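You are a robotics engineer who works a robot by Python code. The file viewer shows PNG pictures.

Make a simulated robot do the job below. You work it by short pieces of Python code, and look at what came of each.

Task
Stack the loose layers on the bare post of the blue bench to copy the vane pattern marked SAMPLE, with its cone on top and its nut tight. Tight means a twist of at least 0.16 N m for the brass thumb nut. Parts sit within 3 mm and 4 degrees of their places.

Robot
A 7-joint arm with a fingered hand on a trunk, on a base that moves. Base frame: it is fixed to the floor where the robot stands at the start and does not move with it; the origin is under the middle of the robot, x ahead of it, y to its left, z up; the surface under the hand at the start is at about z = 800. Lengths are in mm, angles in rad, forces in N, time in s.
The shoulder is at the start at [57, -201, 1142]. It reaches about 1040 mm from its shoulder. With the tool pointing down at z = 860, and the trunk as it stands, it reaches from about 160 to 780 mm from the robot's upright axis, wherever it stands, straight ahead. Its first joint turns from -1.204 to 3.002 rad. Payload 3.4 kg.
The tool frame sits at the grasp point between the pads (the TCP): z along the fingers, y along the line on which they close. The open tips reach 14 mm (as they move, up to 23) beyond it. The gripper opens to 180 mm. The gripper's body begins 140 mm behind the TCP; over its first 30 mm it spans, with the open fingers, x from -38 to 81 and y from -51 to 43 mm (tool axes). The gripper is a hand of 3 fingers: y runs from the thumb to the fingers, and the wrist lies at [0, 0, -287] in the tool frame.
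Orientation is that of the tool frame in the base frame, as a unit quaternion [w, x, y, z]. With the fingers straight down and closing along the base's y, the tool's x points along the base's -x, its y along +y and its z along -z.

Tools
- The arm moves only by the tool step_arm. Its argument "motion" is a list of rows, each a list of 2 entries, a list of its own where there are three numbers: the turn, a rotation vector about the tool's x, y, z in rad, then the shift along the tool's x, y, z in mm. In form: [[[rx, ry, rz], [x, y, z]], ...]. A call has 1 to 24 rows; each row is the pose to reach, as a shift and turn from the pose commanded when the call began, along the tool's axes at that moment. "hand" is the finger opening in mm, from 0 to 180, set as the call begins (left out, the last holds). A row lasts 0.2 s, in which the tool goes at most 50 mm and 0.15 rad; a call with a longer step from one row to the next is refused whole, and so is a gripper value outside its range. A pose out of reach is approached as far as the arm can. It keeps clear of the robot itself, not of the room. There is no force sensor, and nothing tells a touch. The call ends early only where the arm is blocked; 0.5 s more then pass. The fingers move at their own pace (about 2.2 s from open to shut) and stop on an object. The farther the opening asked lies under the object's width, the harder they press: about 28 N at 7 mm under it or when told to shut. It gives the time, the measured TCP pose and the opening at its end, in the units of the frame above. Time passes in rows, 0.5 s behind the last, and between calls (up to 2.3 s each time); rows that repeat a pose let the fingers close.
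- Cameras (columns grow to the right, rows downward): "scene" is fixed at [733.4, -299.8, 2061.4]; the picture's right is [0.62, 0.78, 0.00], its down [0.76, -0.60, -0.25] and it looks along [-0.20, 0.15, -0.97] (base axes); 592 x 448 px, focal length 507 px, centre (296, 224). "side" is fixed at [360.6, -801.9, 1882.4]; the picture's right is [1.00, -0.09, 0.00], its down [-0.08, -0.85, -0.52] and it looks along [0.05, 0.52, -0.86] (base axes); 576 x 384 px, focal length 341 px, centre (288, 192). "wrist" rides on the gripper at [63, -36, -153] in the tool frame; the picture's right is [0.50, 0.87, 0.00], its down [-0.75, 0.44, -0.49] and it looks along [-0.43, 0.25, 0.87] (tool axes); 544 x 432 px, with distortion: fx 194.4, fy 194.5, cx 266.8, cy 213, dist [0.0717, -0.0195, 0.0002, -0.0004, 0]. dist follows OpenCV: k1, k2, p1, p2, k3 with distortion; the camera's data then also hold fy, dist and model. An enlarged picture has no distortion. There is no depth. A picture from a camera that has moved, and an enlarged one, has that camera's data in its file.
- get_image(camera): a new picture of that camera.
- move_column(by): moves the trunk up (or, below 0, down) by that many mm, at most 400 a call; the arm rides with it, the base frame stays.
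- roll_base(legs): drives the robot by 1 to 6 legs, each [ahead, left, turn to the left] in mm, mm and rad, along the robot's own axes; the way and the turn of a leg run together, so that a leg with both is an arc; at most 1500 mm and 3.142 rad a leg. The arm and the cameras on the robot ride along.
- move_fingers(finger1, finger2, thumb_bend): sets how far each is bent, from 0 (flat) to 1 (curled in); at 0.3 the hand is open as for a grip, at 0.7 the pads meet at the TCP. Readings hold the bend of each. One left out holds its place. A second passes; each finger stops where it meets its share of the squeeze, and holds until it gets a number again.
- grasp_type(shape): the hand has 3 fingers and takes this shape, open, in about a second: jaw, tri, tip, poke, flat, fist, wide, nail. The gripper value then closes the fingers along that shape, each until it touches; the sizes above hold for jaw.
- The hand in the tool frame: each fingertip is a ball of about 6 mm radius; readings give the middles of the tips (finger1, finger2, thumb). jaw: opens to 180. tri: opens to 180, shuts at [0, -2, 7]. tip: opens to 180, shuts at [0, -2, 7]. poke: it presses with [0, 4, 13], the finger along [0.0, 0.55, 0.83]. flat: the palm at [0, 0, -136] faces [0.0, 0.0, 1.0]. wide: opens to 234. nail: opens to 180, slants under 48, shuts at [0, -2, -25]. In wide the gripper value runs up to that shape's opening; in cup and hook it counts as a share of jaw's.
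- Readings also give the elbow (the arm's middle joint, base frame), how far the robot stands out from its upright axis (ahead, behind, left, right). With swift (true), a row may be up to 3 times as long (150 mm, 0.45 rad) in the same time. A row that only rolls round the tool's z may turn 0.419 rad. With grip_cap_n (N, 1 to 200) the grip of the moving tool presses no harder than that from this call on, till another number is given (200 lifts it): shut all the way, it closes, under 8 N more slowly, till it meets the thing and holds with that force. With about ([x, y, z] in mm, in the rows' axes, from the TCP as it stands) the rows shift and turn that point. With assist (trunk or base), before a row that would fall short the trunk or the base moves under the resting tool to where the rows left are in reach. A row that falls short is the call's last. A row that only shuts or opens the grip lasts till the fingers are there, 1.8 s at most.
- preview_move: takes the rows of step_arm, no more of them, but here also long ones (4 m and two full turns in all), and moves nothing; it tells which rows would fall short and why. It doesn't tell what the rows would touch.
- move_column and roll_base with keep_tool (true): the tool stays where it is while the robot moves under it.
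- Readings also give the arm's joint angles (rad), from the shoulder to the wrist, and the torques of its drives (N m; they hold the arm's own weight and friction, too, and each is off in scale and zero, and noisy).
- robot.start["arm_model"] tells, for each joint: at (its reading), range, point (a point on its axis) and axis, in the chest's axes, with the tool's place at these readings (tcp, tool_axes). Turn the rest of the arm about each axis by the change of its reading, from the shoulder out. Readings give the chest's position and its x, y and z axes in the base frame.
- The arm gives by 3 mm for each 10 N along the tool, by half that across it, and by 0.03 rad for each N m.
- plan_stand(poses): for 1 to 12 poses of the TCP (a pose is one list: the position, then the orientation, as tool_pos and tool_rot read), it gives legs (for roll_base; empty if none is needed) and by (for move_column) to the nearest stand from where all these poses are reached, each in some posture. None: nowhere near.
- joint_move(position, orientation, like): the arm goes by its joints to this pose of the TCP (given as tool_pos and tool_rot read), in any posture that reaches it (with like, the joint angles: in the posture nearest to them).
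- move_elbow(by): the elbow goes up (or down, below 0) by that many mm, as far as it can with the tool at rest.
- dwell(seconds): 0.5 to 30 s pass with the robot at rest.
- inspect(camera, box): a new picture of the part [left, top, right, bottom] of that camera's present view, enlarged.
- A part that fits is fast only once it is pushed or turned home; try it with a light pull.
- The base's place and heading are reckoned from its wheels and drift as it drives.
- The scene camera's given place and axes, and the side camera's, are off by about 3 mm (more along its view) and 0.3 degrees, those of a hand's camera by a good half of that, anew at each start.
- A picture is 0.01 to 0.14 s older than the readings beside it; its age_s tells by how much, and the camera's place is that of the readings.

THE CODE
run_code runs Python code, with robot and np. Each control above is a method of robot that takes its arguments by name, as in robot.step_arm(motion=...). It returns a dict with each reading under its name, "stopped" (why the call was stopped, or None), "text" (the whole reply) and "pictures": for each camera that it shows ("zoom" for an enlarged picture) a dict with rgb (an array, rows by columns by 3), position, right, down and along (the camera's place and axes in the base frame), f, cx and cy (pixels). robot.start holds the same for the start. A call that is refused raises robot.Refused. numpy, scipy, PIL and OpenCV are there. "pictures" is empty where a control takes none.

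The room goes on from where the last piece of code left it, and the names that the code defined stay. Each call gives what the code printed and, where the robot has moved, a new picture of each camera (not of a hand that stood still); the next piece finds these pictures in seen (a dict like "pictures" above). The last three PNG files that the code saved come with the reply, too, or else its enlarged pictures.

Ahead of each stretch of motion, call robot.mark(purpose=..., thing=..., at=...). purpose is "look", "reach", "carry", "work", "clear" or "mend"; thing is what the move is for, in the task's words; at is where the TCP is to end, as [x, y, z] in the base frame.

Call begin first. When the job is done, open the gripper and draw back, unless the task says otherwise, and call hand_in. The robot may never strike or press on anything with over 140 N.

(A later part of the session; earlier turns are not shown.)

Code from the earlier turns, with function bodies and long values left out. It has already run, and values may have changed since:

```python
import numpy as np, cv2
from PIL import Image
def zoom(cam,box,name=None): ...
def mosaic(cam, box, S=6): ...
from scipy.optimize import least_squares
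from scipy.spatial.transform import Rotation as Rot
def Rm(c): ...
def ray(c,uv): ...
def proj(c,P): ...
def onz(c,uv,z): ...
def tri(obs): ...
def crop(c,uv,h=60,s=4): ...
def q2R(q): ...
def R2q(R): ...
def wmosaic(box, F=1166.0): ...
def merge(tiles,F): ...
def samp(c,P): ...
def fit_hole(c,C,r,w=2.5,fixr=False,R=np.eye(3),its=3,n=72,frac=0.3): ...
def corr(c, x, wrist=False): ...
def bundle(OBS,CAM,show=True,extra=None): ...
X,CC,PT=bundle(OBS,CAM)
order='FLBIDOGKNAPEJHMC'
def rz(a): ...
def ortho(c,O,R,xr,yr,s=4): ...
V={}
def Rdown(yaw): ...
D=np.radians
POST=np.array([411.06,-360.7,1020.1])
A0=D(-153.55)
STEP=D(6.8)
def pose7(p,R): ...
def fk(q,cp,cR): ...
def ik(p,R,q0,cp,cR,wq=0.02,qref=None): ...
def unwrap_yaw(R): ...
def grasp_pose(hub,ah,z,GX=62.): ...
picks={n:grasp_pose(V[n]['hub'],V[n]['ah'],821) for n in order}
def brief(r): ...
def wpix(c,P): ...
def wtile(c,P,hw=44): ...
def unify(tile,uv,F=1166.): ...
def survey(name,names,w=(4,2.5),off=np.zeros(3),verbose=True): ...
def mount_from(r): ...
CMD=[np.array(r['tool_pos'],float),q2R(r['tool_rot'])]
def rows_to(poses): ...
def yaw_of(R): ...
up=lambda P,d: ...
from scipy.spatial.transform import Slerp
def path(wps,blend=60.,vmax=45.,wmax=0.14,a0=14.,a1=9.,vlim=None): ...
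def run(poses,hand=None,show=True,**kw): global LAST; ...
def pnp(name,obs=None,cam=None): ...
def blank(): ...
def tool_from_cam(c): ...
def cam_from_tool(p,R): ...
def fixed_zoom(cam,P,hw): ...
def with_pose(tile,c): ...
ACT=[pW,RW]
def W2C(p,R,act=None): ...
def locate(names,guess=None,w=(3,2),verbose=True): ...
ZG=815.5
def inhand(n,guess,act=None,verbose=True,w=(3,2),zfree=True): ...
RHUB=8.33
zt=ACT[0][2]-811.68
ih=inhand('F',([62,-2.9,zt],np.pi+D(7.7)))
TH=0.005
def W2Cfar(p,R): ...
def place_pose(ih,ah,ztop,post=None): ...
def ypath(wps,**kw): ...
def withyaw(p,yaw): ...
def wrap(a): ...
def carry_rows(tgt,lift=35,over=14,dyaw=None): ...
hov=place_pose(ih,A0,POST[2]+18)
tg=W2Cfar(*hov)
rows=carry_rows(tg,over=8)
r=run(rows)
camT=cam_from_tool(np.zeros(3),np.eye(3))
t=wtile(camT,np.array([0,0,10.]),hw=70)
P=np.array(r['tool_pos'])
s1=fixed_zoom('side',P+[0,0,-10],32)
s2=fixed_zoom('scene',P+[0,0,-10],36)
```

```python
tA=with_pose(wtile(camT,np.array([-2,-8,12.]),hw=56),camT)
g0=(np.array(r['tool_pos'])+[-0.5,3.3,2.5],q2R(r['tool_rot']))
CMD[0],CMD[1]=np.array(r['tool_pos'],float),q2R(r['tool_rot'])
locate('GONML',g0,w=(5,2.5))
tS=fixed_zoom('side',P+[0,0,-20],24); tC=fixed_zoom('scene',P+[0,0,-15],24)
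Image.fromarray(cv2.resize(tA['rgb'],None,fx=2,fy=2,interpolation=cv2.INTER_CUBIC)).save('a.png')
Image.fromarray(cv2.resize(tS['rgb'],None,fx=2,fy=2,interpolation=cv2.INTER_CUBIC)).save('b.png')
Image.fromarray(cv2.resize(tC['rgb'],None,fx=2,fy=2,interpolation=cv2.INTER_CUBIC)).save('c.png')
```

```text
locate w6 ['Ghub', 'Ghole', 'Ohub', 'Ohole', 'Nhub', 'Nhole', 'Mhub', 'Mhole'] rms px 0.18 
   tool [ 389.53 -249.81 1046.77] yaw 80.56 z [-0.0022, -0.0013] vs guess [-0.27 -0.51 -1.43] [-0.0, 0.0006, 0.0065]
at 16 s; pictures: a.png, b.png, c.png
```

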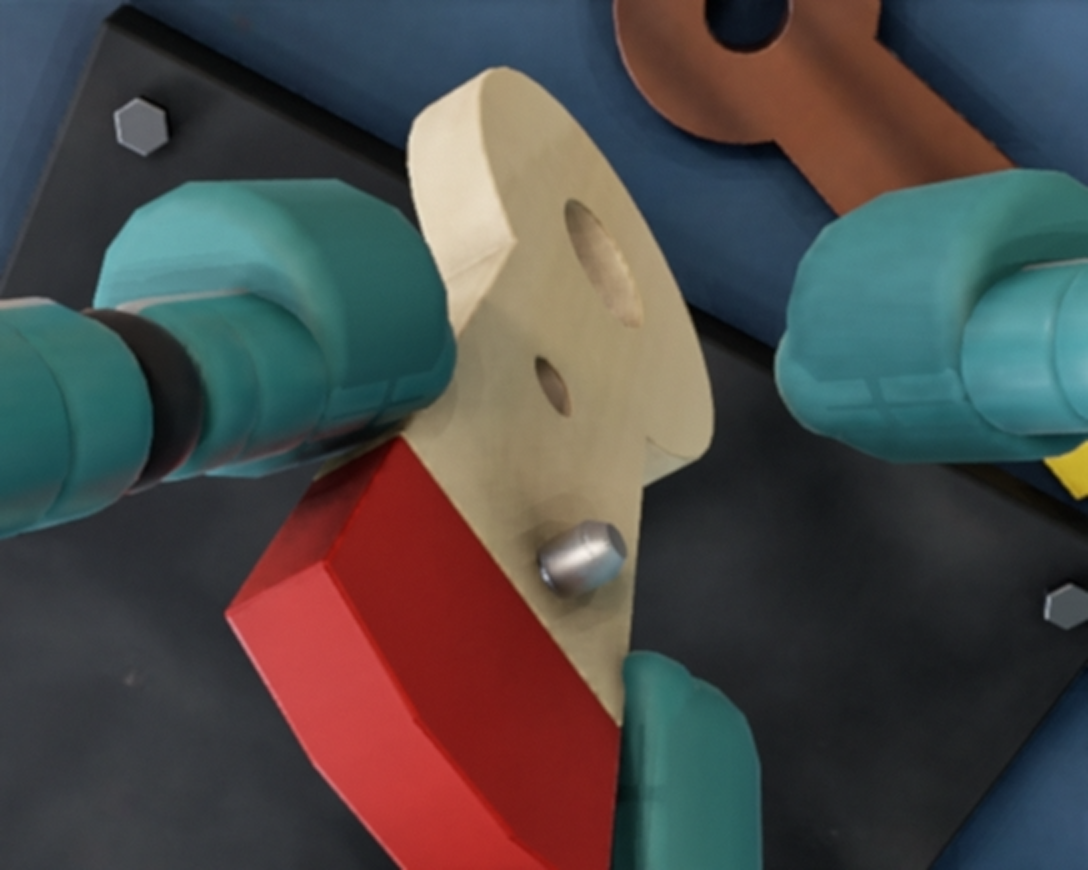

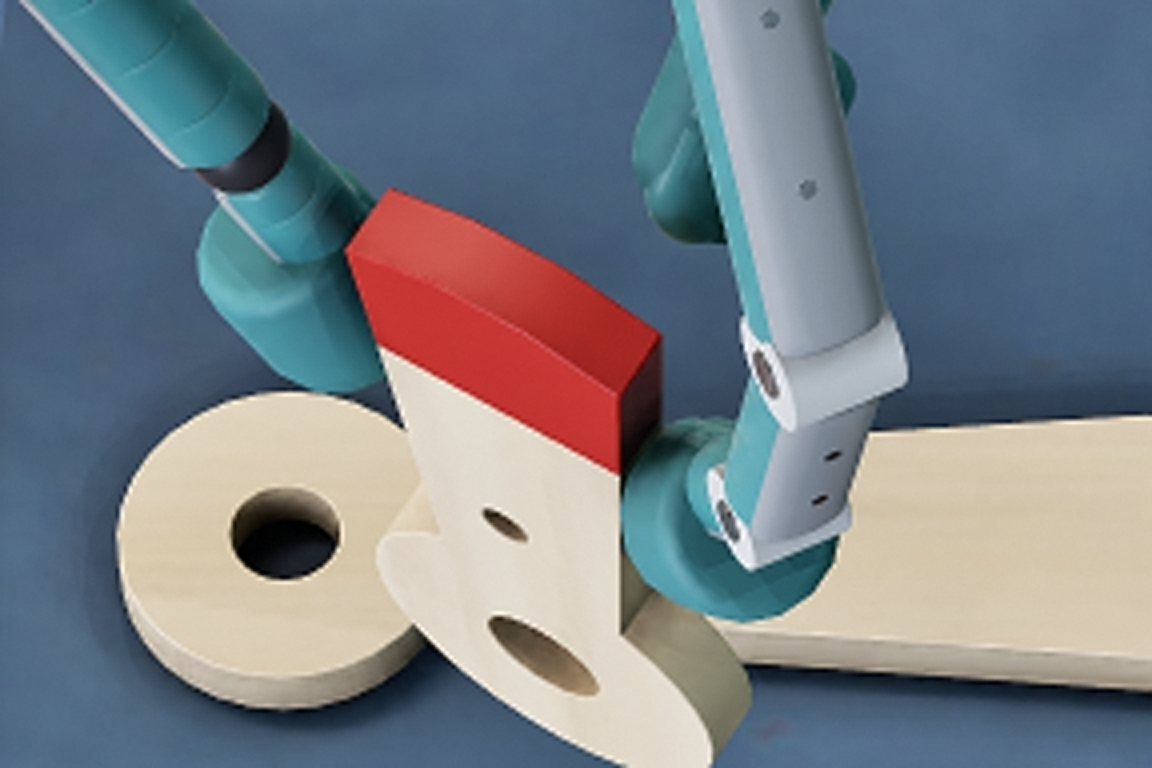

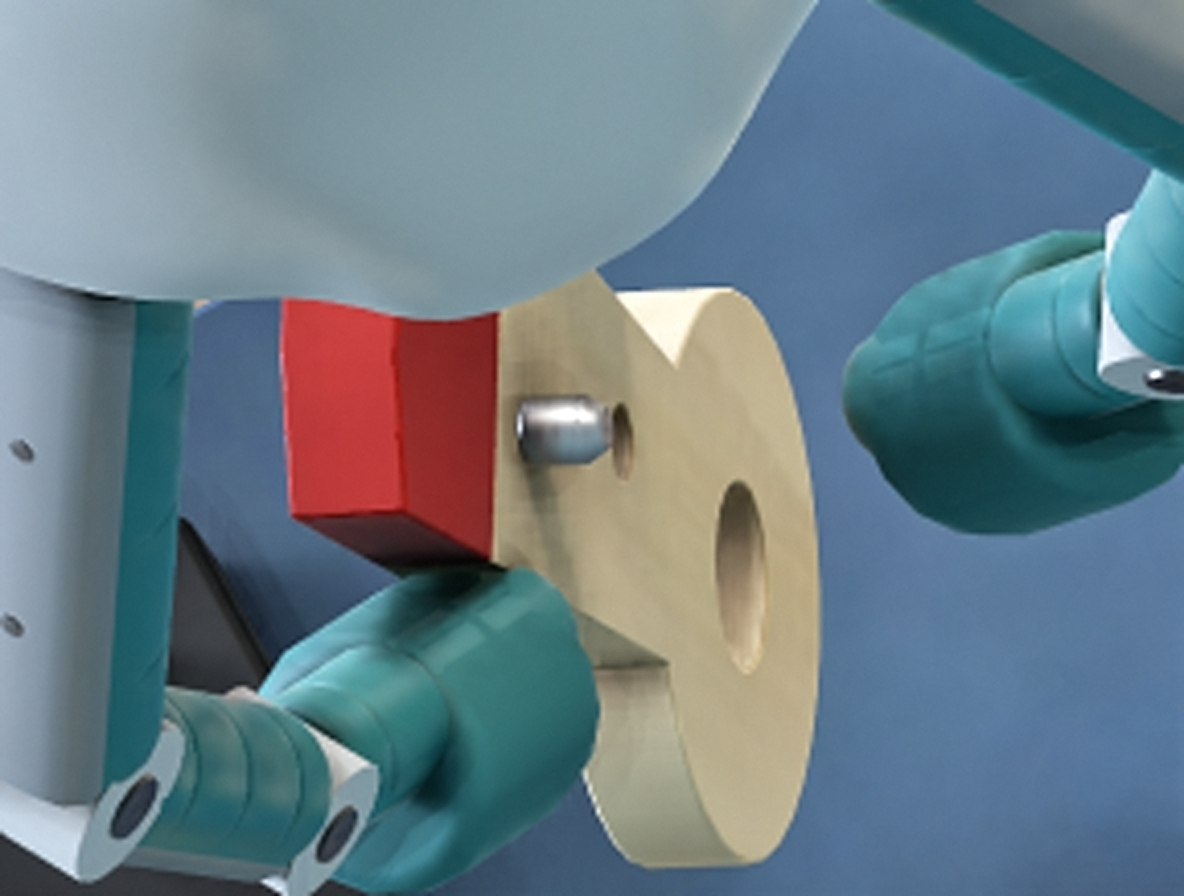

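```python
mp=dict(hub=(0,0),hole=(38,0),jcw=(23,-12.3),jccw=(21.5,15),bcw=(74.7,-13.1),bccw=(72.7,21.8),tcw=(99.7,-13.4),tccw=(96.7,25.1))
def M3(n,z): return np.r_[mp[n],z]
pA=[(M3('hub',0),(603,263)),(M3('hole',0),(553,386)),(M3('jcw',0),(516,240)),(M3('jccw',0),(646,438)),(M3('bcw',0),(401,435)),(M3('bccw',0),(619,724)),(M3('tcw',0),(324,562)),(M3('tcw',-1),(226,613))]
pS=[(M3('hub',-1),(544,655)),(M3('hole',-1),(505,524)),(M3('bcw',-1),(378,346)),(M3('bccw',-1),(620,475)),(M3('tcw',-1),(346,250)),(M3('tccw',-1),(618,394)),(M3('tcw',0),(390,188)),(M3('tccw',0),(661,334))]
pC=[(M3('hub',0),(741,577)),(M3('hole',0),(622,441)),(M3('jcw',0),(676,364)),(M3('jccw',0),(668,662)),(M3('bccw',0),(494,561)),(M3('tccw',0),(404,510)),(M3('tccw',-1),(294,515))]
def f(x):
    R=Rot.from_rotvec(x[3:6]).as_matrix(); out=[]
    for pts,c,W in ((pA,tA,0),(pS,tS,1),(pC,tC,1)):
        Q=np.array([p[0]*[1,1,x[6]] for p in pts])@R.T+x[:3]
        if W: Q=Q@ACT[1].T+ACT[0]+x[7:10]
        out.append((proj(c,Q)*2-np.array([p[1] for p in pts])).ravel())
    return np.concatenate(out)
R0=np.array([[-0.3,-0.45,0.84],[-0.1,0.89,0.44],[-0.95,0.05,-0.31]]);u,_,vt=np.linalg.svd(R0);R0=u@vt;print(np.linalg.det(R0))
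s=least_squares(f,np.r_[[15,0,60],Rot.from_matrix(R0).as_rotvec(),10,0,0,0])
Rv=Rot.from_rotvec(s.x[3:6]).as_matrix(); pv_=s.x[:3]
print(s.x,np.sqrt(np.mean(s.fun**2)));print(Rv)
bias=np.array([[0,0.4,-0.3],[-0.3,1.4,0.7],[-0.6,0.4,-0.4]])
for tp,b_ in zip(r['fingertips'],bias): print('tip in vane frame',Rv.T@(np.array(tp)-b_-pv_))
blank()
```

```text
0.9999999999999997
[-1.64 -2.1  73.44 -0.45  1.66  0.33  9.35 -0.1   0.67  1.49] 1.5726481595766022
[[-0.1  -0.47  0.88]
 [-0.1   0.88  0.46]
 [-0.99 -0.04 -0.13]]
tip in vane frame [62.34  3.59 32.88]
tip in vane frame [67.   24.34 -0.38]
tip in vane frame [ 67.96 -19.55  -0.07]
at 16 s; pictures: c.png
```

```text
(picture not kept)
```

```python
ims=[]
for c,W in ((tA,0),(tS,1),(tC,1)):
    im=cv2.resize(c['rgb'],None,fx=2,fy=2,interpolation=cv2.INTER_CUBIC)
    T=lambda Q:(Q@ACT[1].T+ACT[0]+s.x[7:10]) if W else Q
    for tp,b_ in zip(r['fingertips'],bias):
        Q=T(np.array(tp)-b_); u=proj(c,Q)*2; d=(Q-c['position'])@c['along']
        cv2.circle(im,(int(u[0]),int(u[1])),int(12*c['f']/d),(255,0,0),1); cv2.circle(im,(int(u[0]),int(u[1])),2,(255,0,0),-1)
    for z in (0,-9.5):
        Q=T(np.array([M3(n,z) for n in ('jcw','bcw','tcw','tccw','bccw','jccw')])@Rv.T+pv_)
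        cv2.polylines(im,[(proj(c,Q)*2).astype(np.int32)],False,(255,255,0),1)
    ims.append(im)
for n,im in zip('abc',ims): Image.fromarray(im).save(n+'.png')
```

```text
at 16 s; pictures: a.png, b.png, c.png
```

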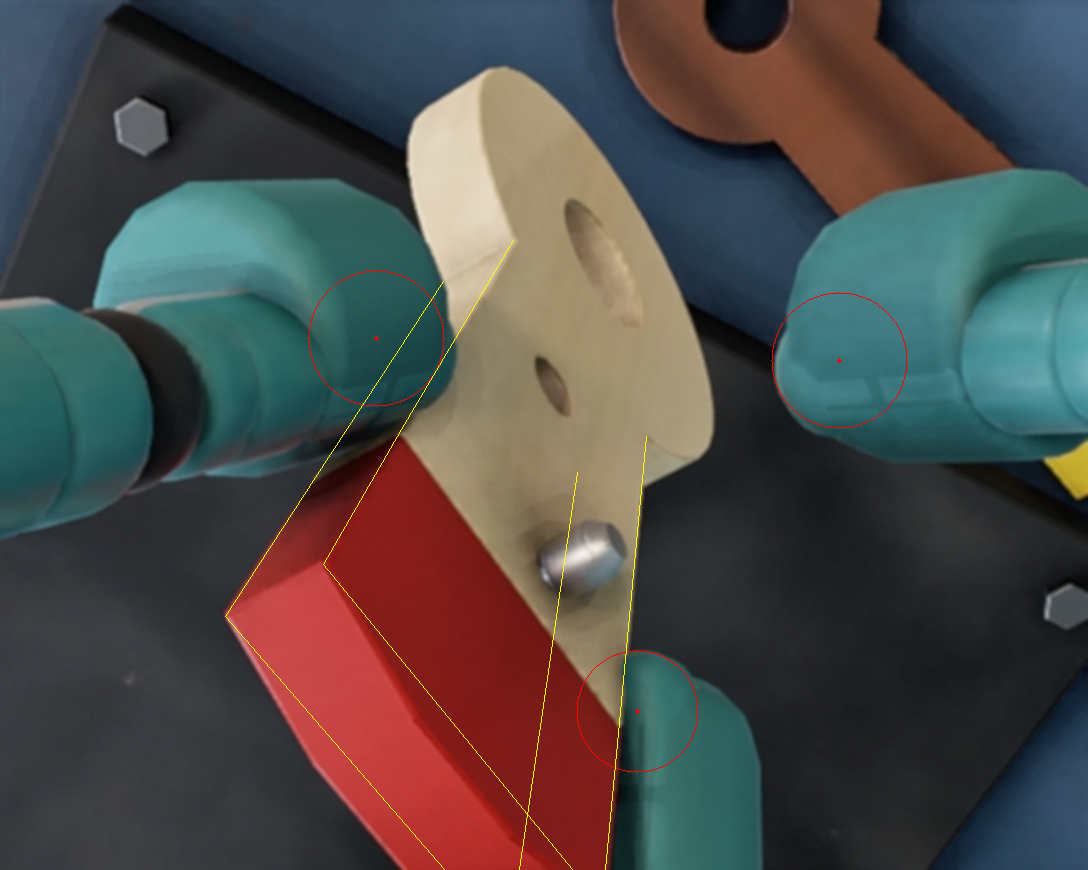

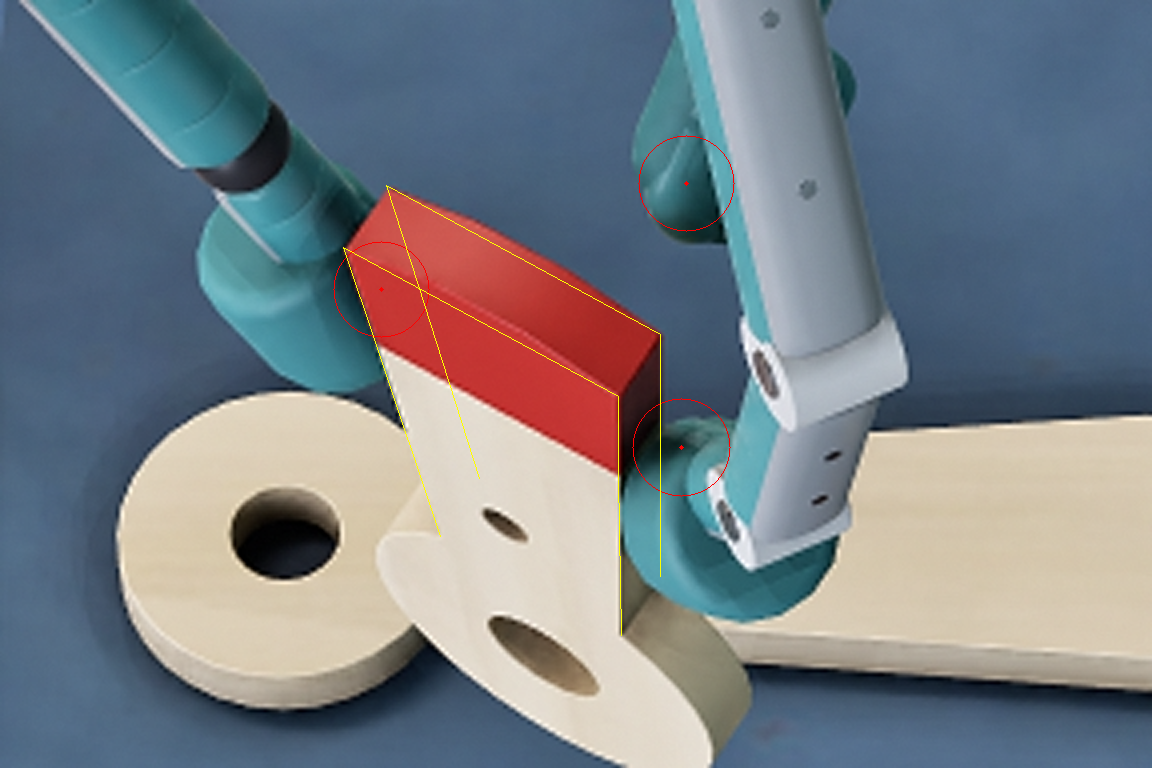

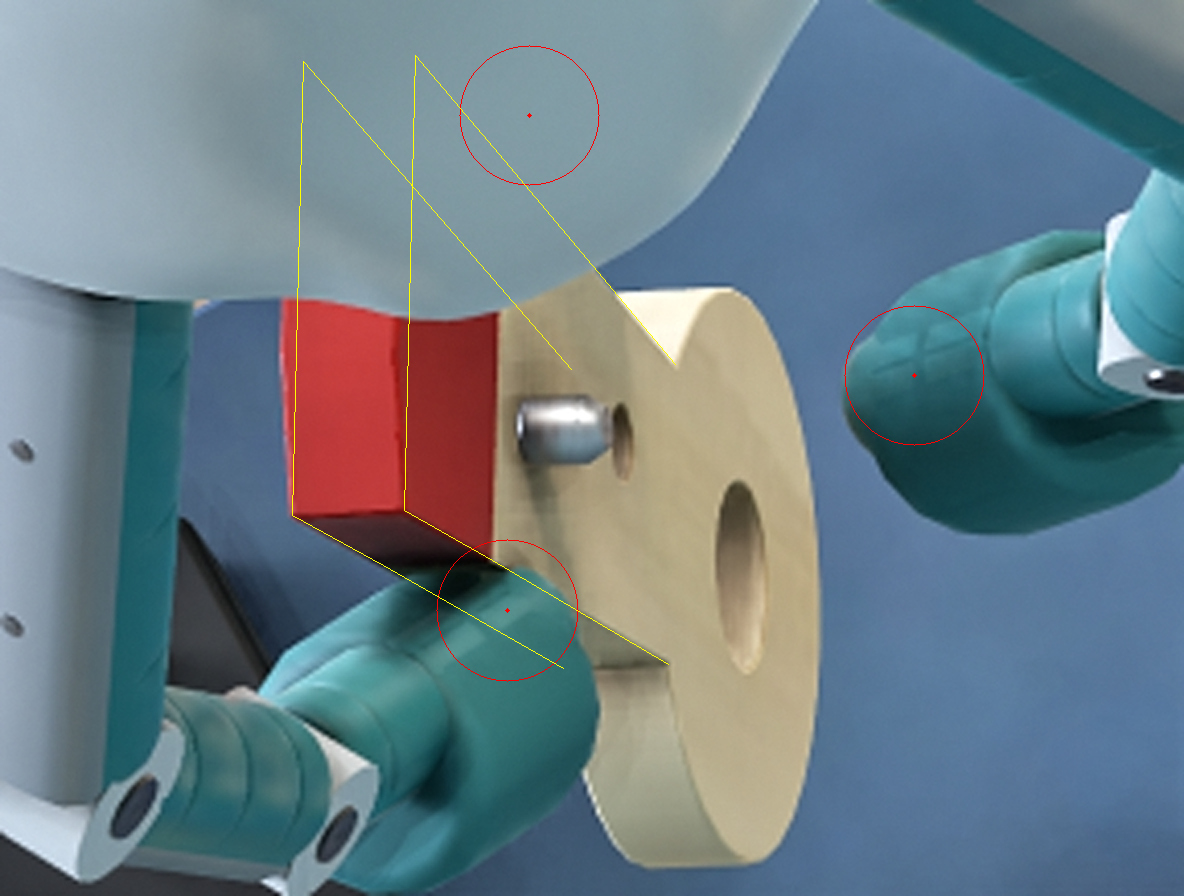

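```python
pv=robot.preview_move(motion=[[[0,0,0],[0,0,0]]]);print(pv['text'])
print([ (np.array(r['tool_pos'])+q2R(r['tool_rot'])@np.array(t_)).round(1) for t_ in r['fingertips']])
piv=np.array([-10.1,-5.7,6.7]); uT=np.array([0.887,0.461,0]); ZT=802.0
vdir=D(-8.0); uW=-np.array([np.cos(vdir),np.sin(vdir),0])
yawF=vdir+np.pi+np.arctan2(uT[1],uT[0])
axW=np.cross(uW,[0,0,1.])   # turning about this raises the u side
RF=Rot.from_rotvec(axW*D(15)).as_matrix()@Rdown(yawF)
print('u side rises:',(RF@uT)[2])
pivF=np.array([465.,-70.,0])
def laypose(back,h): 
    return pivF+uW*back+[0,0,ZT+h]-RF@piv,RF
def W2Cg(p,R): return CMD[0]+rz(-TH)@(np.array(p)-ACT[0]), rz(-TH)@R
start=W2Cg(*laypose(128,108)); print(start[0])
mid=(CMD[0]*0.4+start[0]*0.6+[0,0,10],Slerp([0,1],Rot.from_matrix([CMD[1],start[1]]))(0.6).as_matrix())
rows=path([mid,start],blend=80,vmax=30,wmax=0.11,a0=5,a1=4)
print(len(rows)); print(robot.preview_move(motion=rows_to(rows[:24]))['text'])
print(robot.preview_move(motion=rows_to([rows[8],rows[16],start,W2Cg(*laypose(55,80)),W2Cg(*laypose(0,10))]))['text']); blank()
```

```text
every row is in reach
fingertips at the last pose, as now bent (base frame): [[404.0, -235.0, 1038.0], [400.0, -275.0, 1038.0], [365.0, -248.0, 1038.0]]
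[array([ 404.1, -235.4, 1038.8]), array([ 400.7, -275.1, 1038.8]), array([ 365.2, -248.1, 1039.2])]
u side rises: 0.25872714802688207
[330.7  -52.97 918.4 ]
26
every row is in reach
fingertips at the last pose, as now bent (base frame): [[310.0, -50.0, 919.0], [346.0, -36.0, 910.0], [337.0, -79.0, 911.0]]
every row is in reach
fingertips at the last pose, as now bent (base frame): [[435.0, -67.0, 819.0], [471.0, -51.0, 810.0], [464.0, -95.0, 810.0]]
at 16 s; pictures: scene, wrist, side, c.png
```

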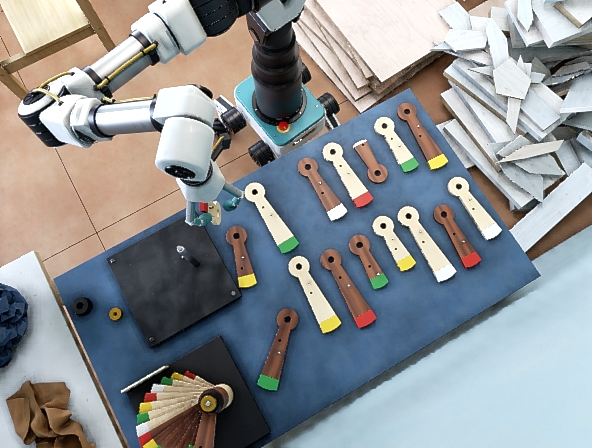

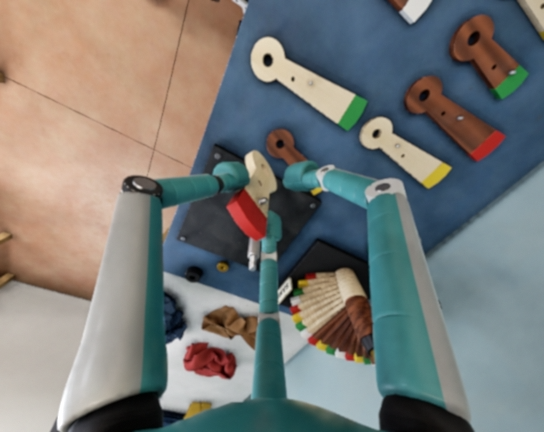

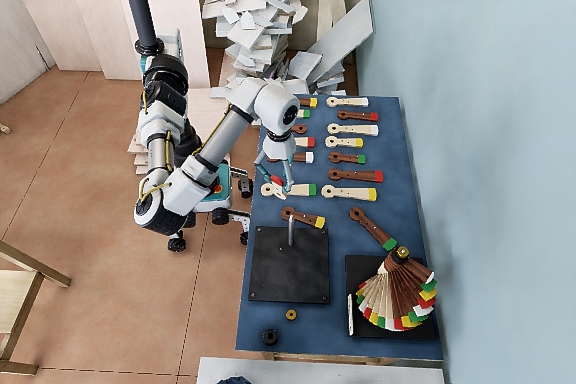

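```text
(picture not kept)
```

```python
rows=path([mid,start],blend=80,vmax=32,wmax=0.125,a0=5,a1=4); print(len(rows))
robot.mark(purpose='mend',thing='first layer, which swung in the grip: lay it back on the bench',at=[float(v) for v in W2Cg(*laypose(0,10))[0]])
r=run(rows)
locate('GEHDONM',laypose(128,108),w=(5,2.5))
tA=with_pose(wtile(camT,np.array([8,-4,12.]),hw=66),camT)
tS=fixed_zoom('side',ACT[0]+[0,0,-50],40)
Image.fromarray(np.hstack([tA['rgb'][:384],tS['rgb']])).resize((1680,576)).save('c.png')
```

```text
24
t 21.4 stop None pos [330.6, -52.5, 916.8] yaw -160.03 z-axis [-0.2556, 0.0373] w 35.7 tips [[19.3, 10.7, 6.9], [-20.4, 14.1, 6.9], [0.2, -25.5, 6.5]]
   q [1.927, 1.269, -1.569, 2.506, 2.049, -1.693, -0.634] tq [11.76, -1.48, 7.89, -1.25, -0.81, -0.17, -0.04] elbow [195.8, -363.2, 1176.6] chest [39.5, 189.8, 1147.7] base [-3.5, 198.0, -0.003]
   rows 24 meas-cmd [-0.1   0.47 -1.6 ] [-0.0001, -0.0006, -0.0004]
locate w7 ['Ghub', 'Ghole', 'Ehole', 'Hhub', 'Dhub', 'Ohub', 'Nhub', 'Nhole'] rms px 0.19 
   tool [329.34 -48.64 919.3 ] yaw -159.66 z [-0.2537, 0.0376] vs guess [ 0.41  1.83 -0.17] [0.0019, -0.0027, 0.0008]
at 21 s; pictures: scene, wrist, side, c.png
```

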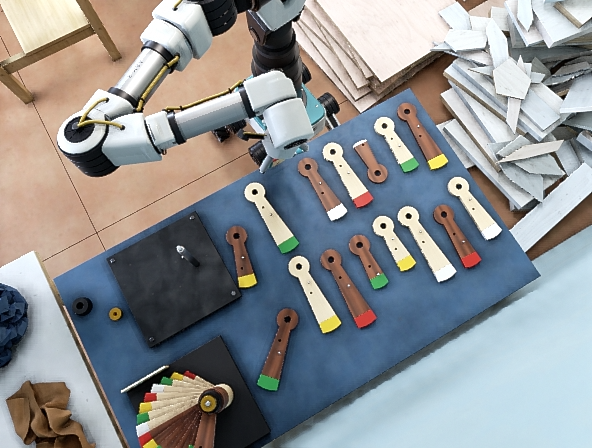

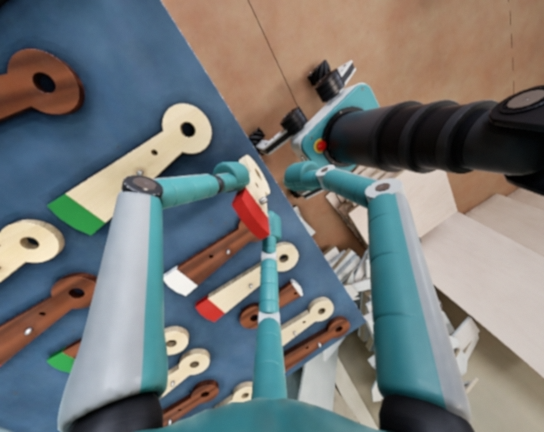

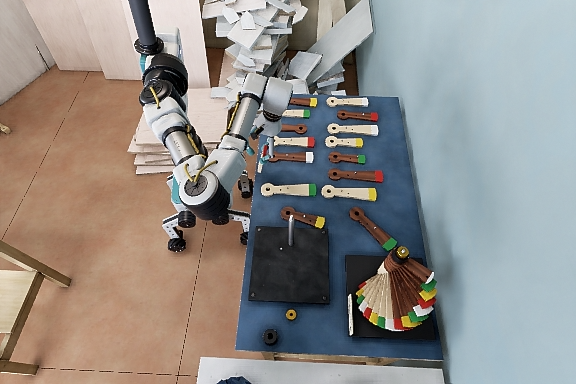

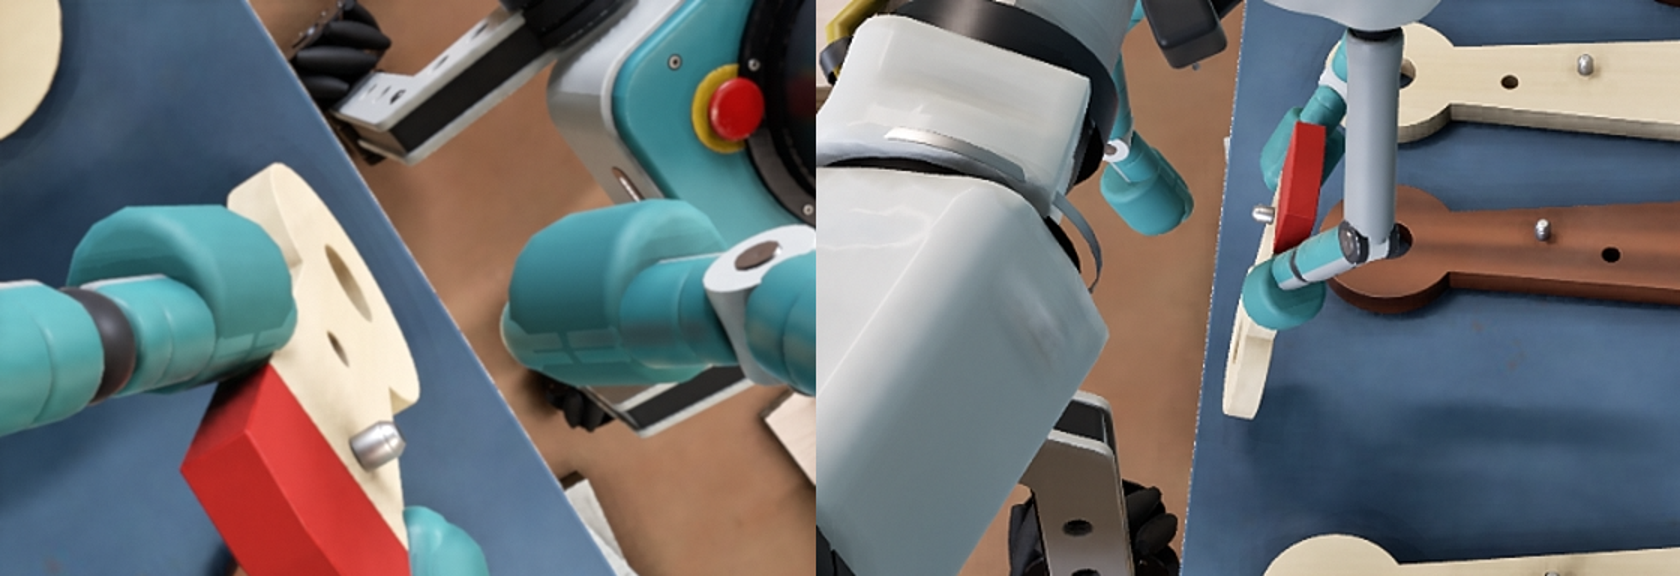

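```python
wps=[W2C(*laypose(b_,h_)) for b_,h_ in ((112,96),(58,80),(22,52),(4,22),(0,11))]
rows=path(wps,blend=18,vmax=14,a0=4,a1=1.5); print(len(rows))
print(robot.preview_move(motion=rows_to(rows))['text'])
r=run(rows)
locate('GEHDONM',laypose(0,11),w=(4,2.5))
tA=with_pose(wtile(camT,np.array([15,0,7.]),hw=80),camT)
tS=fixed_zoom('side',ACT[0]+[-20,0,0],32)
Image.fromarray(np.hstack([tA['rgb'][:384],tS['rgb']])).resize((1680,576)).save('c.png')
```

```text
19
every row is in reach
fingertips at the last pose, as now bent (base frame): [[435.0, -68.0, 820.0], [471.0, -52.0, 811.0], [464.0, -96.0, 812.0]]
t 25.5 stop None pos [457.8, -71.2, 820.9] yaw -160.02 z-axis [-0.2575, 0.037] w 35.7 tips [[19.3, 10.7, 6.9], [-20.4, 14.1, 6.9], [0.2, -25.5, 6.5]]
   q [1.716, 1.086, -1.681, 2.117, 1.772, -1.592, -0.88] tq [17.0, 1.14, 9.74, 1.08, -0.85, -0.09, -0.05] elbow [264.4, -331.3, 1148.9] chest [40.2, 190.1, 1148.8] base [-3.5, 198.0, -0.003]
   rows 19 meas-cmd [ 0.76  1.41 -0.67] [0.0014, -0.0013, 0.0005]
locate w8 ['Ghub', 'Ghole', 'Ehole', 'Dhole', 'Ohub', 'Nhole', 'Mhub'] rms px 0.21 
   tool [456.18 -68.17 823.26] yaw -159.66 z [-0.2549, 0.038] vs guess [0.49 0.12 0.79] [0.0022, -0.0015, 0.0006]
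at 26 s; pictures: scene, wrist, side, c.png
```

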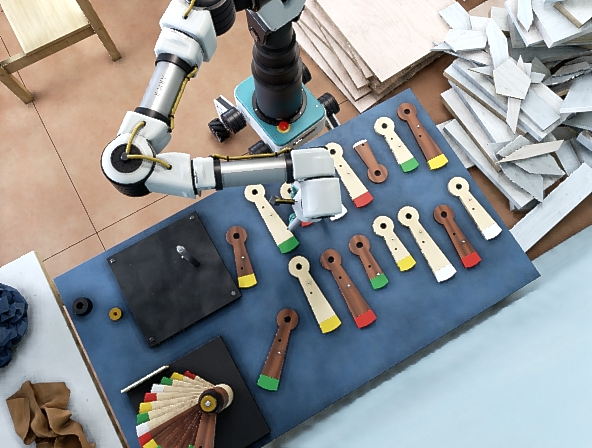

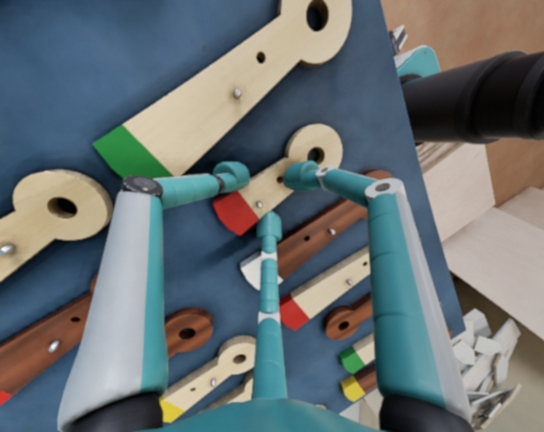

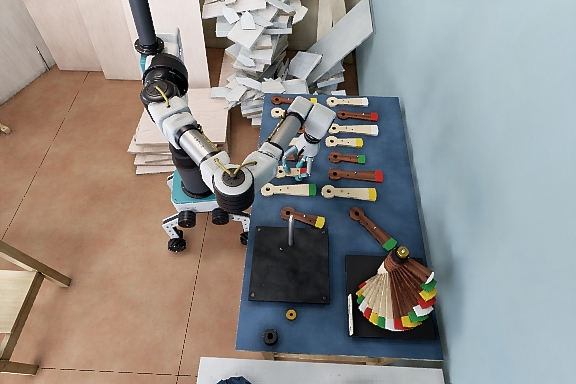

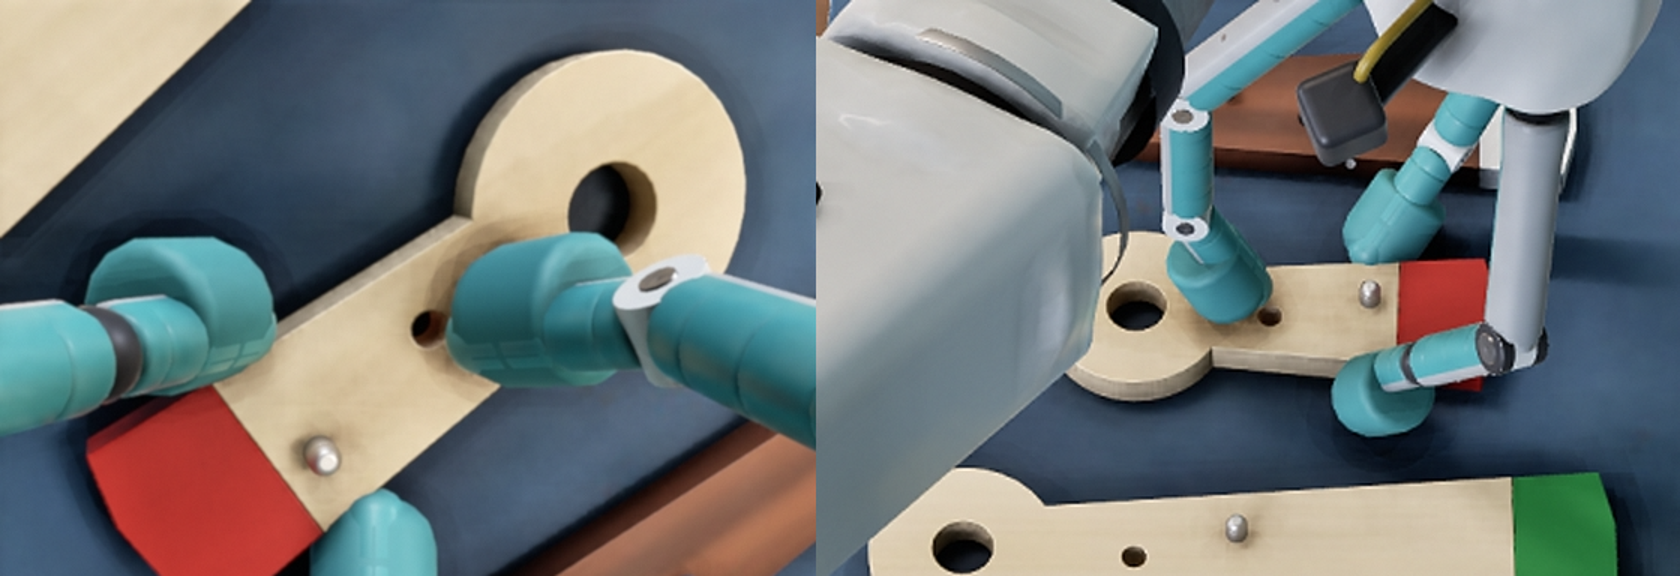

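```python
r=run([(CMD[0]+[0,0,-1.5],CMD[1].copy())],show=False)
r=run([(CMD[0].copy(),CMD[1].copy())],hand=62)
ACT[0]=ACT[0]+[0,0,-1.5]
gF=grasp_pose([398.5,-61,0],D(-9),ZG)
tg=W2C(*up(gF,40))
rows=path([(CMD[0]+[0,0,25],CMD[1].copy()),tg],blend=15,vmax=25,wmax=0.12)
r=run(rows)
robot.mark(purpose='mend',thing='trunk height, so that the wrist reaches over the post',at=[float(v) for v in tg[0]])
r=robot.move_column(by=130,keep_tool=True); brief(r); print(r['text'])
```

```text
t 27.4 stop None pos [457.8, -72.5, 820.8] yaw -160.03 z-axis [-0.2556, 0.0373] w 60.8 tips [[31.7, 19.1, 6.4], [-31.3, 18.7, 7.6], [1.0, -36.6, 7.4]]
   q [1.714, 1.087, -1.682, 2.117, 1.768, -1.59, -0.881] tq [17.28, 1.22, 9.78, 1.1, -0.75, -0.11, 0.0] elbow [262.0, -329.8, 1146.0] chest [40.1, 190.2, 1148.8] base [-3.5, 198.0, -0.003]
   rows 1 meas-cmd [0.76 0.11 0.73] [0.0018, -0.0033, 0.0004]
t 29.3 stop None pos [461.8, -63.7, 853.8] yaw 178.05 z-axis [0.0001, 0.004] w 61.7 tips [[31.7, 19.1, 6.4], [-33.3, 18.3, 6.8], [1.0, -36.6, 7.4]]
   q [1.777, 1.18, -1.679, 2.358, 1.573, -1.529, -0.361] tq [14.53, 0.38, 9.53, 0.92, -1.02, -0.03, 0.03] elbow [230.6, -346.8, 1158.3] chest [38.2, 191.5, 1147.8] base [-3.5, 198.0, -0.003]
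   rows 7 meas-cmd [ 0.39  0.25 -0.  ] [0.0047, -0.0046, -0.0039]
t 31.7 stop None pos [461.0, -63.3, 852.0] yaw 178.17 z-axis [-0.0019, 0.004] w 61.7 tips [[31.7, 19.1, 6.4], [-33.3, 18.3, 6.8], [1.0, -36.6, 7.4]]
   q [1.499, 1.082, -1.862, 2.194, 1.309, -1.299, -0.382] tq [17.11, 2.57, 9.66, 2.83, -1.0, -0.11, 0.04] elbow [229.8, -330.7, 1248.6] chest [10.0, 190.0, 1274.8] base [-3.5, 198.0, -0.003]
t: 31.7
tool_pos: [461.0, -63.3, 852.0]
tool_rot: [-0.001, 0.016, 1.0, 0.002]
width: 61.7
shape: jaw
bend: [0.56, 0.56, 0.56]
fingertips: [[31.7, 19.1, 6.4], [-33.3, 18.3, 6.8], [1.0, -36.6, 7.4]]
joint angles: [1.499, 1.082, -1.862, 2.194, 1.309, -1.299, -0.382]
joint torques: [17.11, 2.57, 9.66, 2.83, -1.0, -0.11, 0.04]
elbow: [229.8, -330.7, 1248.6]
trunk travel left (down, up): [-384.0, 158.0]
robot x, y, heading: [-3.5, 198.0, -0.003]
stands out: [534.0, 261.0, 262.0, 607.0]
chest position: [10.0, 190.0, 1274.8]
chest axes: [[0.9997, 0.0006, -0.0239], [-0.0004, 1.0, 0.005], [0.0239, -0.0049, 0.9997]]
at 32 s; pictures: scene, wrist, side
```

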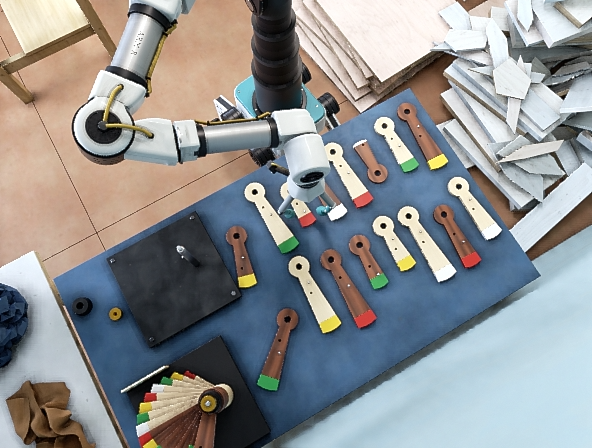

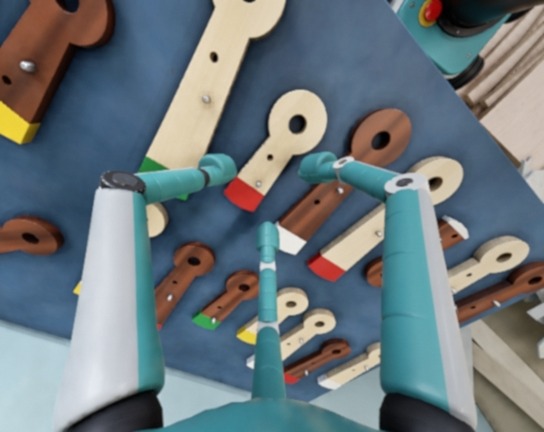

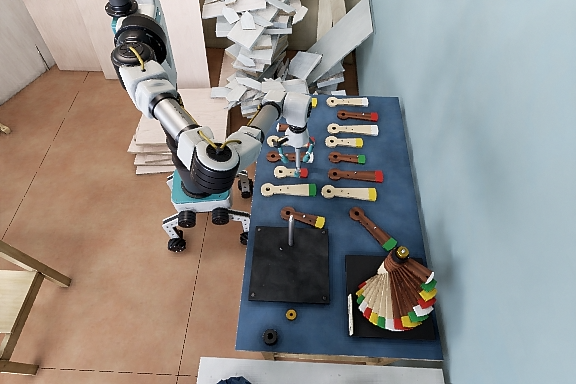

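```python
robot.mark(purpose='mend',thing='stand, so that both the post and the far layers are in reach',at=[float(v) for v in tg[0]])
r=robot.roll_base(legs=[[60,15,0]],keep_tool=True); brief(r); LAST=r
CMD[0],CMD[1]=np.array(r['tool_pos'],float),q2R(r['tool_rot'])
print(robot.preview_move(motion=[[[0,0,0],[0,0,0]]])['text'])
locate('GEHDONM',(CMD[0]+[-1.5,3.5,2.5],rz(0.006)@CMD[1]),w=(6,2.5))
def measure(n,hub,ah,w=(4,2.5),verbose=True):
    g=cam_from_tool(*ACT); hub=np.r_[hub[:2],ZTOP]
    o1=fit_hole(with_pose(wtile(g,hub),g),hub,8.33,w[0],its=4)
    Ph=o1['C']+V[n]['rh']*np.array([np.cos(ah),np.sin(ah),0])
    o2=fit_hole(with_pose(wtile(g,Ph),g),Ph,3.25,w[1],its=4)
    d=o2['C']-o1['C']; a_=np.arctan2(d[1],d[0])
    if verbose: print('measure',n,o1['C'],'ah %.2f'%np.degrees(a_),'rh %.2f'%np.linalg.norm(d),o1['r'],o1['inl'],o2['r'],o2['inl'])
    return o1['C'],a_,o2['C']
ZTOP=811.68
hubF,ahF,holeF=measure('F',np.array([398.5,-61]),D(-9),w=(5,3))
for i in (0,5,10,15):
    n=order[i]
    pl=grasp_pose(POST,A0+i*STEP,1052)
    print(n,robot.preview_move(motion=rows_to(carry_rows(W2Cfar(*pl),over=8)[:24]))['text'].split('\n')[0])
for n in 'IJPG': print(n,robot.preview_move(motion=rows_to([W2Cfar(*up(picks[n],80)),W2Cfar(*up(picks[n],-8))]))['text'].split('\n')[0])
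blank()
```

```text
t 33.8 stop None pos [462.4, -64.9, 854.2] yaw 178.17 z-axis [0.0001, 0.004] w 61.7 tips [[31.7, 19.1, 6.4], [-33.3, 18.3, 6.8], [1.0, -36.6, 7.4]]
   q [1.471, 1.218, -1.892, 2.361, 1.222, -1.302, -0.339] tq [13.13, 1.95, 8.32, 2.88, -1.01, -0.01, 0.03] elbow [243.9, -342.0, 1248.7] chest [70.1, 204.4, 1278.7] base [58.6, 211.6, 0.003]
every row is in reach
fingertips at the last pose, as now bent (base frame): [[431.0, -44.0, 847.0], [496.0, -47.0, 847.0], [461.0, -101.0, 847.0]]
locate w9 ['Ghole', 'Ehub', 'Ehole', 'Hhole', 'Nhub', 'Nhole', 'Mhub', 'Mhole'] rms px 0.15 
   tool [461.29 -60.33 855.81] yaw 178.44 z [0.0015, 0.003] vs guess [ 0.39  1.07 -0.89] [-0.001, -0.0014, -0.0012]
measure F [401.7  -60.59 811.68] ah -12.09 rh 38.00 8.326511303348141 0.9722222222222222 3.243529942475407 1.0
F every row is in reach
O every row is in reach
P every row is in reach
C every row is in reach
I every row is in reach
J every row is in reach
P every row is in reach
G every row is in reach
at 34 s; pictures: scene, wrist, side, c.png
```

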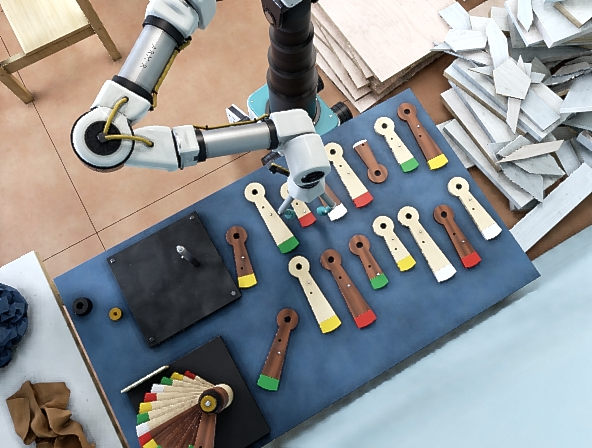

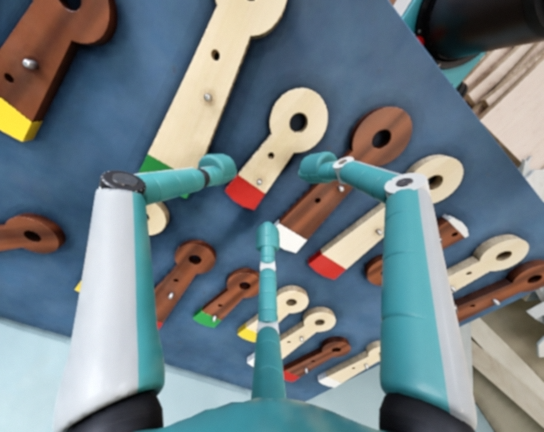

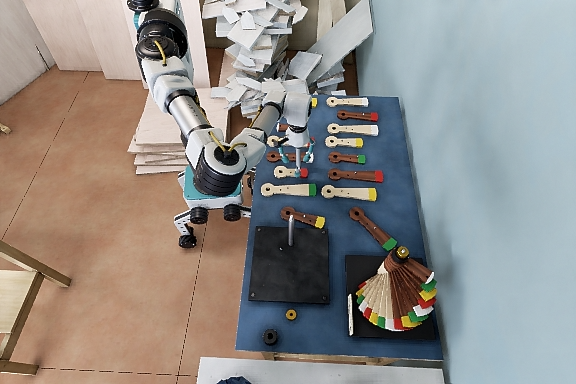

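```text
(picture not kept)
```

```python
PT['Fhub']=hubF; PT['Fhole']=holeF; V['F']['hub']=hubF; V['F']['ah']=ahF
gF=grasp_pose(hubF,ahF,813.6)
robot.mark(purpose='reach',thing='first layer (short light vane with red tip)',at=[float(v) for v in W2C(*gF)[0]])
rows=path([W2C(*up(gF,20)),W2C(*gF)],blend=12,vmax=18,a1=3)
r=run(rows)
locate('FGEONM',gF); blank()
```

```text
t 35.2 stop None pos [464.9, -66.3, 814.1] yaw 175.30 z-axis [0.0021, 0.0019] w 61.8 tips [[31.7, 19.1, 6.4], [-32.0, 18.4, 7.1], [1.0, -36.6, 7.4]]
   q [1.389, 1.187, -1.916, 2.299, 1.138, -1.239, -0.286] tq [12.2, 3.64, 6.91, 3.15, -0.82, 0.06, 0.0] elbow [252.8, -339.3, 1233.9] chest [69.9, 204.5, 1278.7] base [58.5, 211.5, 0.003]
   rows 6 meas-cmd [0.05 0.72 2.11] [0.0008, -0.0034, -0.0006]
locate w10 ['Fhub', 'Fhole', 'Ghole', 'Ehub', 'Ehole', 'Nhub', 'Nhole', 'Mhub', 'Mhole'] rms px 0.31 
   tool [463.89 -62.55 816.05] yaw 175.65 z [0.001, -0.0004] vs guess [ 0.15 -0.1   2.45] [-0.0004, -0.001, 0.0008]
at 35 s; pictures: scene, wrist, side, c.png
```

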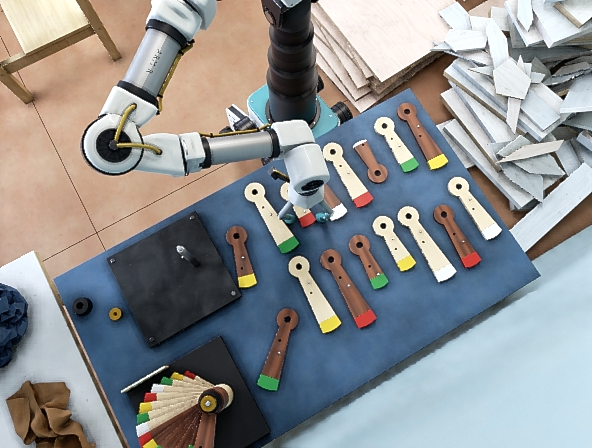

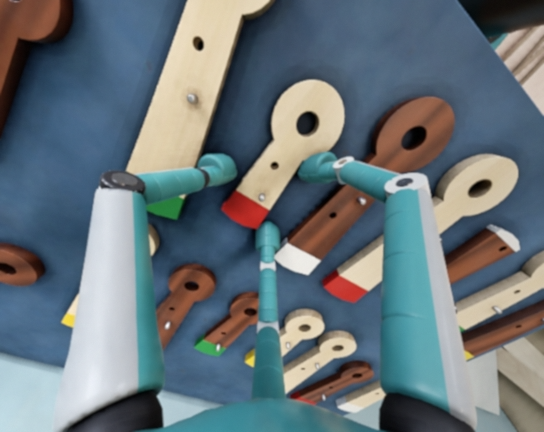

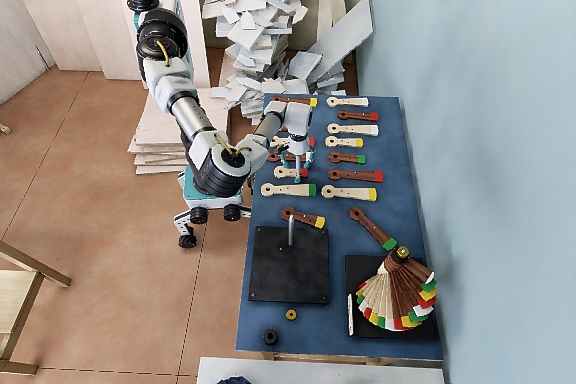

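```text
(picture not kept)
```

```python
r=run([(CMD[0]+[0,0,-2.0],CMD[1].copy())])
locate('FGEONM',(ACT[0]+[0,0,-1],ACT[1])); blank()
```

```text
t 36.0 stop None pos [465.3, -66.1, 814.0] yaw 175.30 z-axis [0.0021, 0.0019] w 62.0 tips [[31.5, 18.0, 6.1], [-32.0, 18.4, 7.1], [-0.6, -38.0, 7.4]]
   q [1.388, 1.185, -1.916, 2.293, 1.14, -1.237, -0.29] tq [11.0, 3.27, 5.7, 1.86, -0.61, 0.19, -0.05] elbow [256.3, -335.1, 1234.4] chest [68.1, 204.6, 1278.3] base [58.5, 211.6, 0.003]
   rows 1 meas-cmd [0.45 0.92 4.01] [0.0008, -0.0034, -0.0006]
locate w11 ['Fhub', 'Fhole', 'Ghole', 'Ehub', 'Ehole', 'Nhub', 'Nhole', 'Mhub', 'Mhole'] rms px 0.27 
   tool [464.27 -62.31 815.85] yaw 175.64 z [0.0014, -0.0008] vs guess [0.39 0.24 0.81] [-0.0004, -0.0004, -0.0002]
at 36 s; pictures: scene, wrist, side, c.png
```

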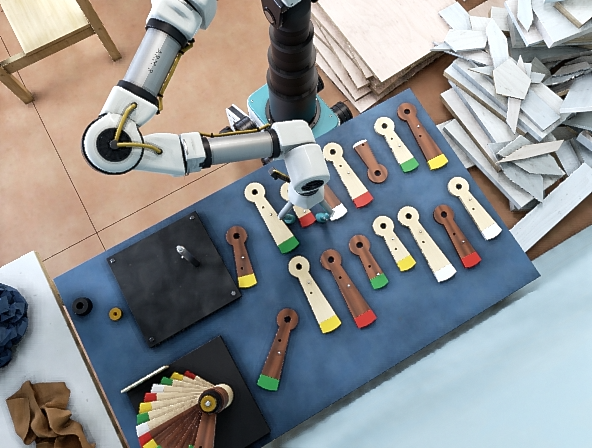

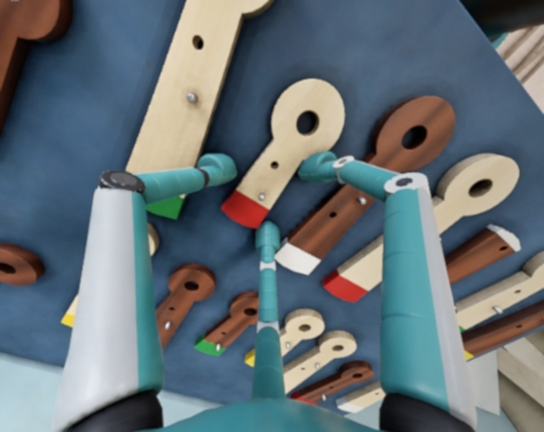

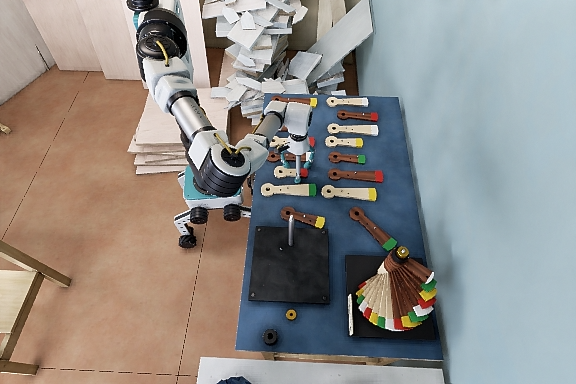

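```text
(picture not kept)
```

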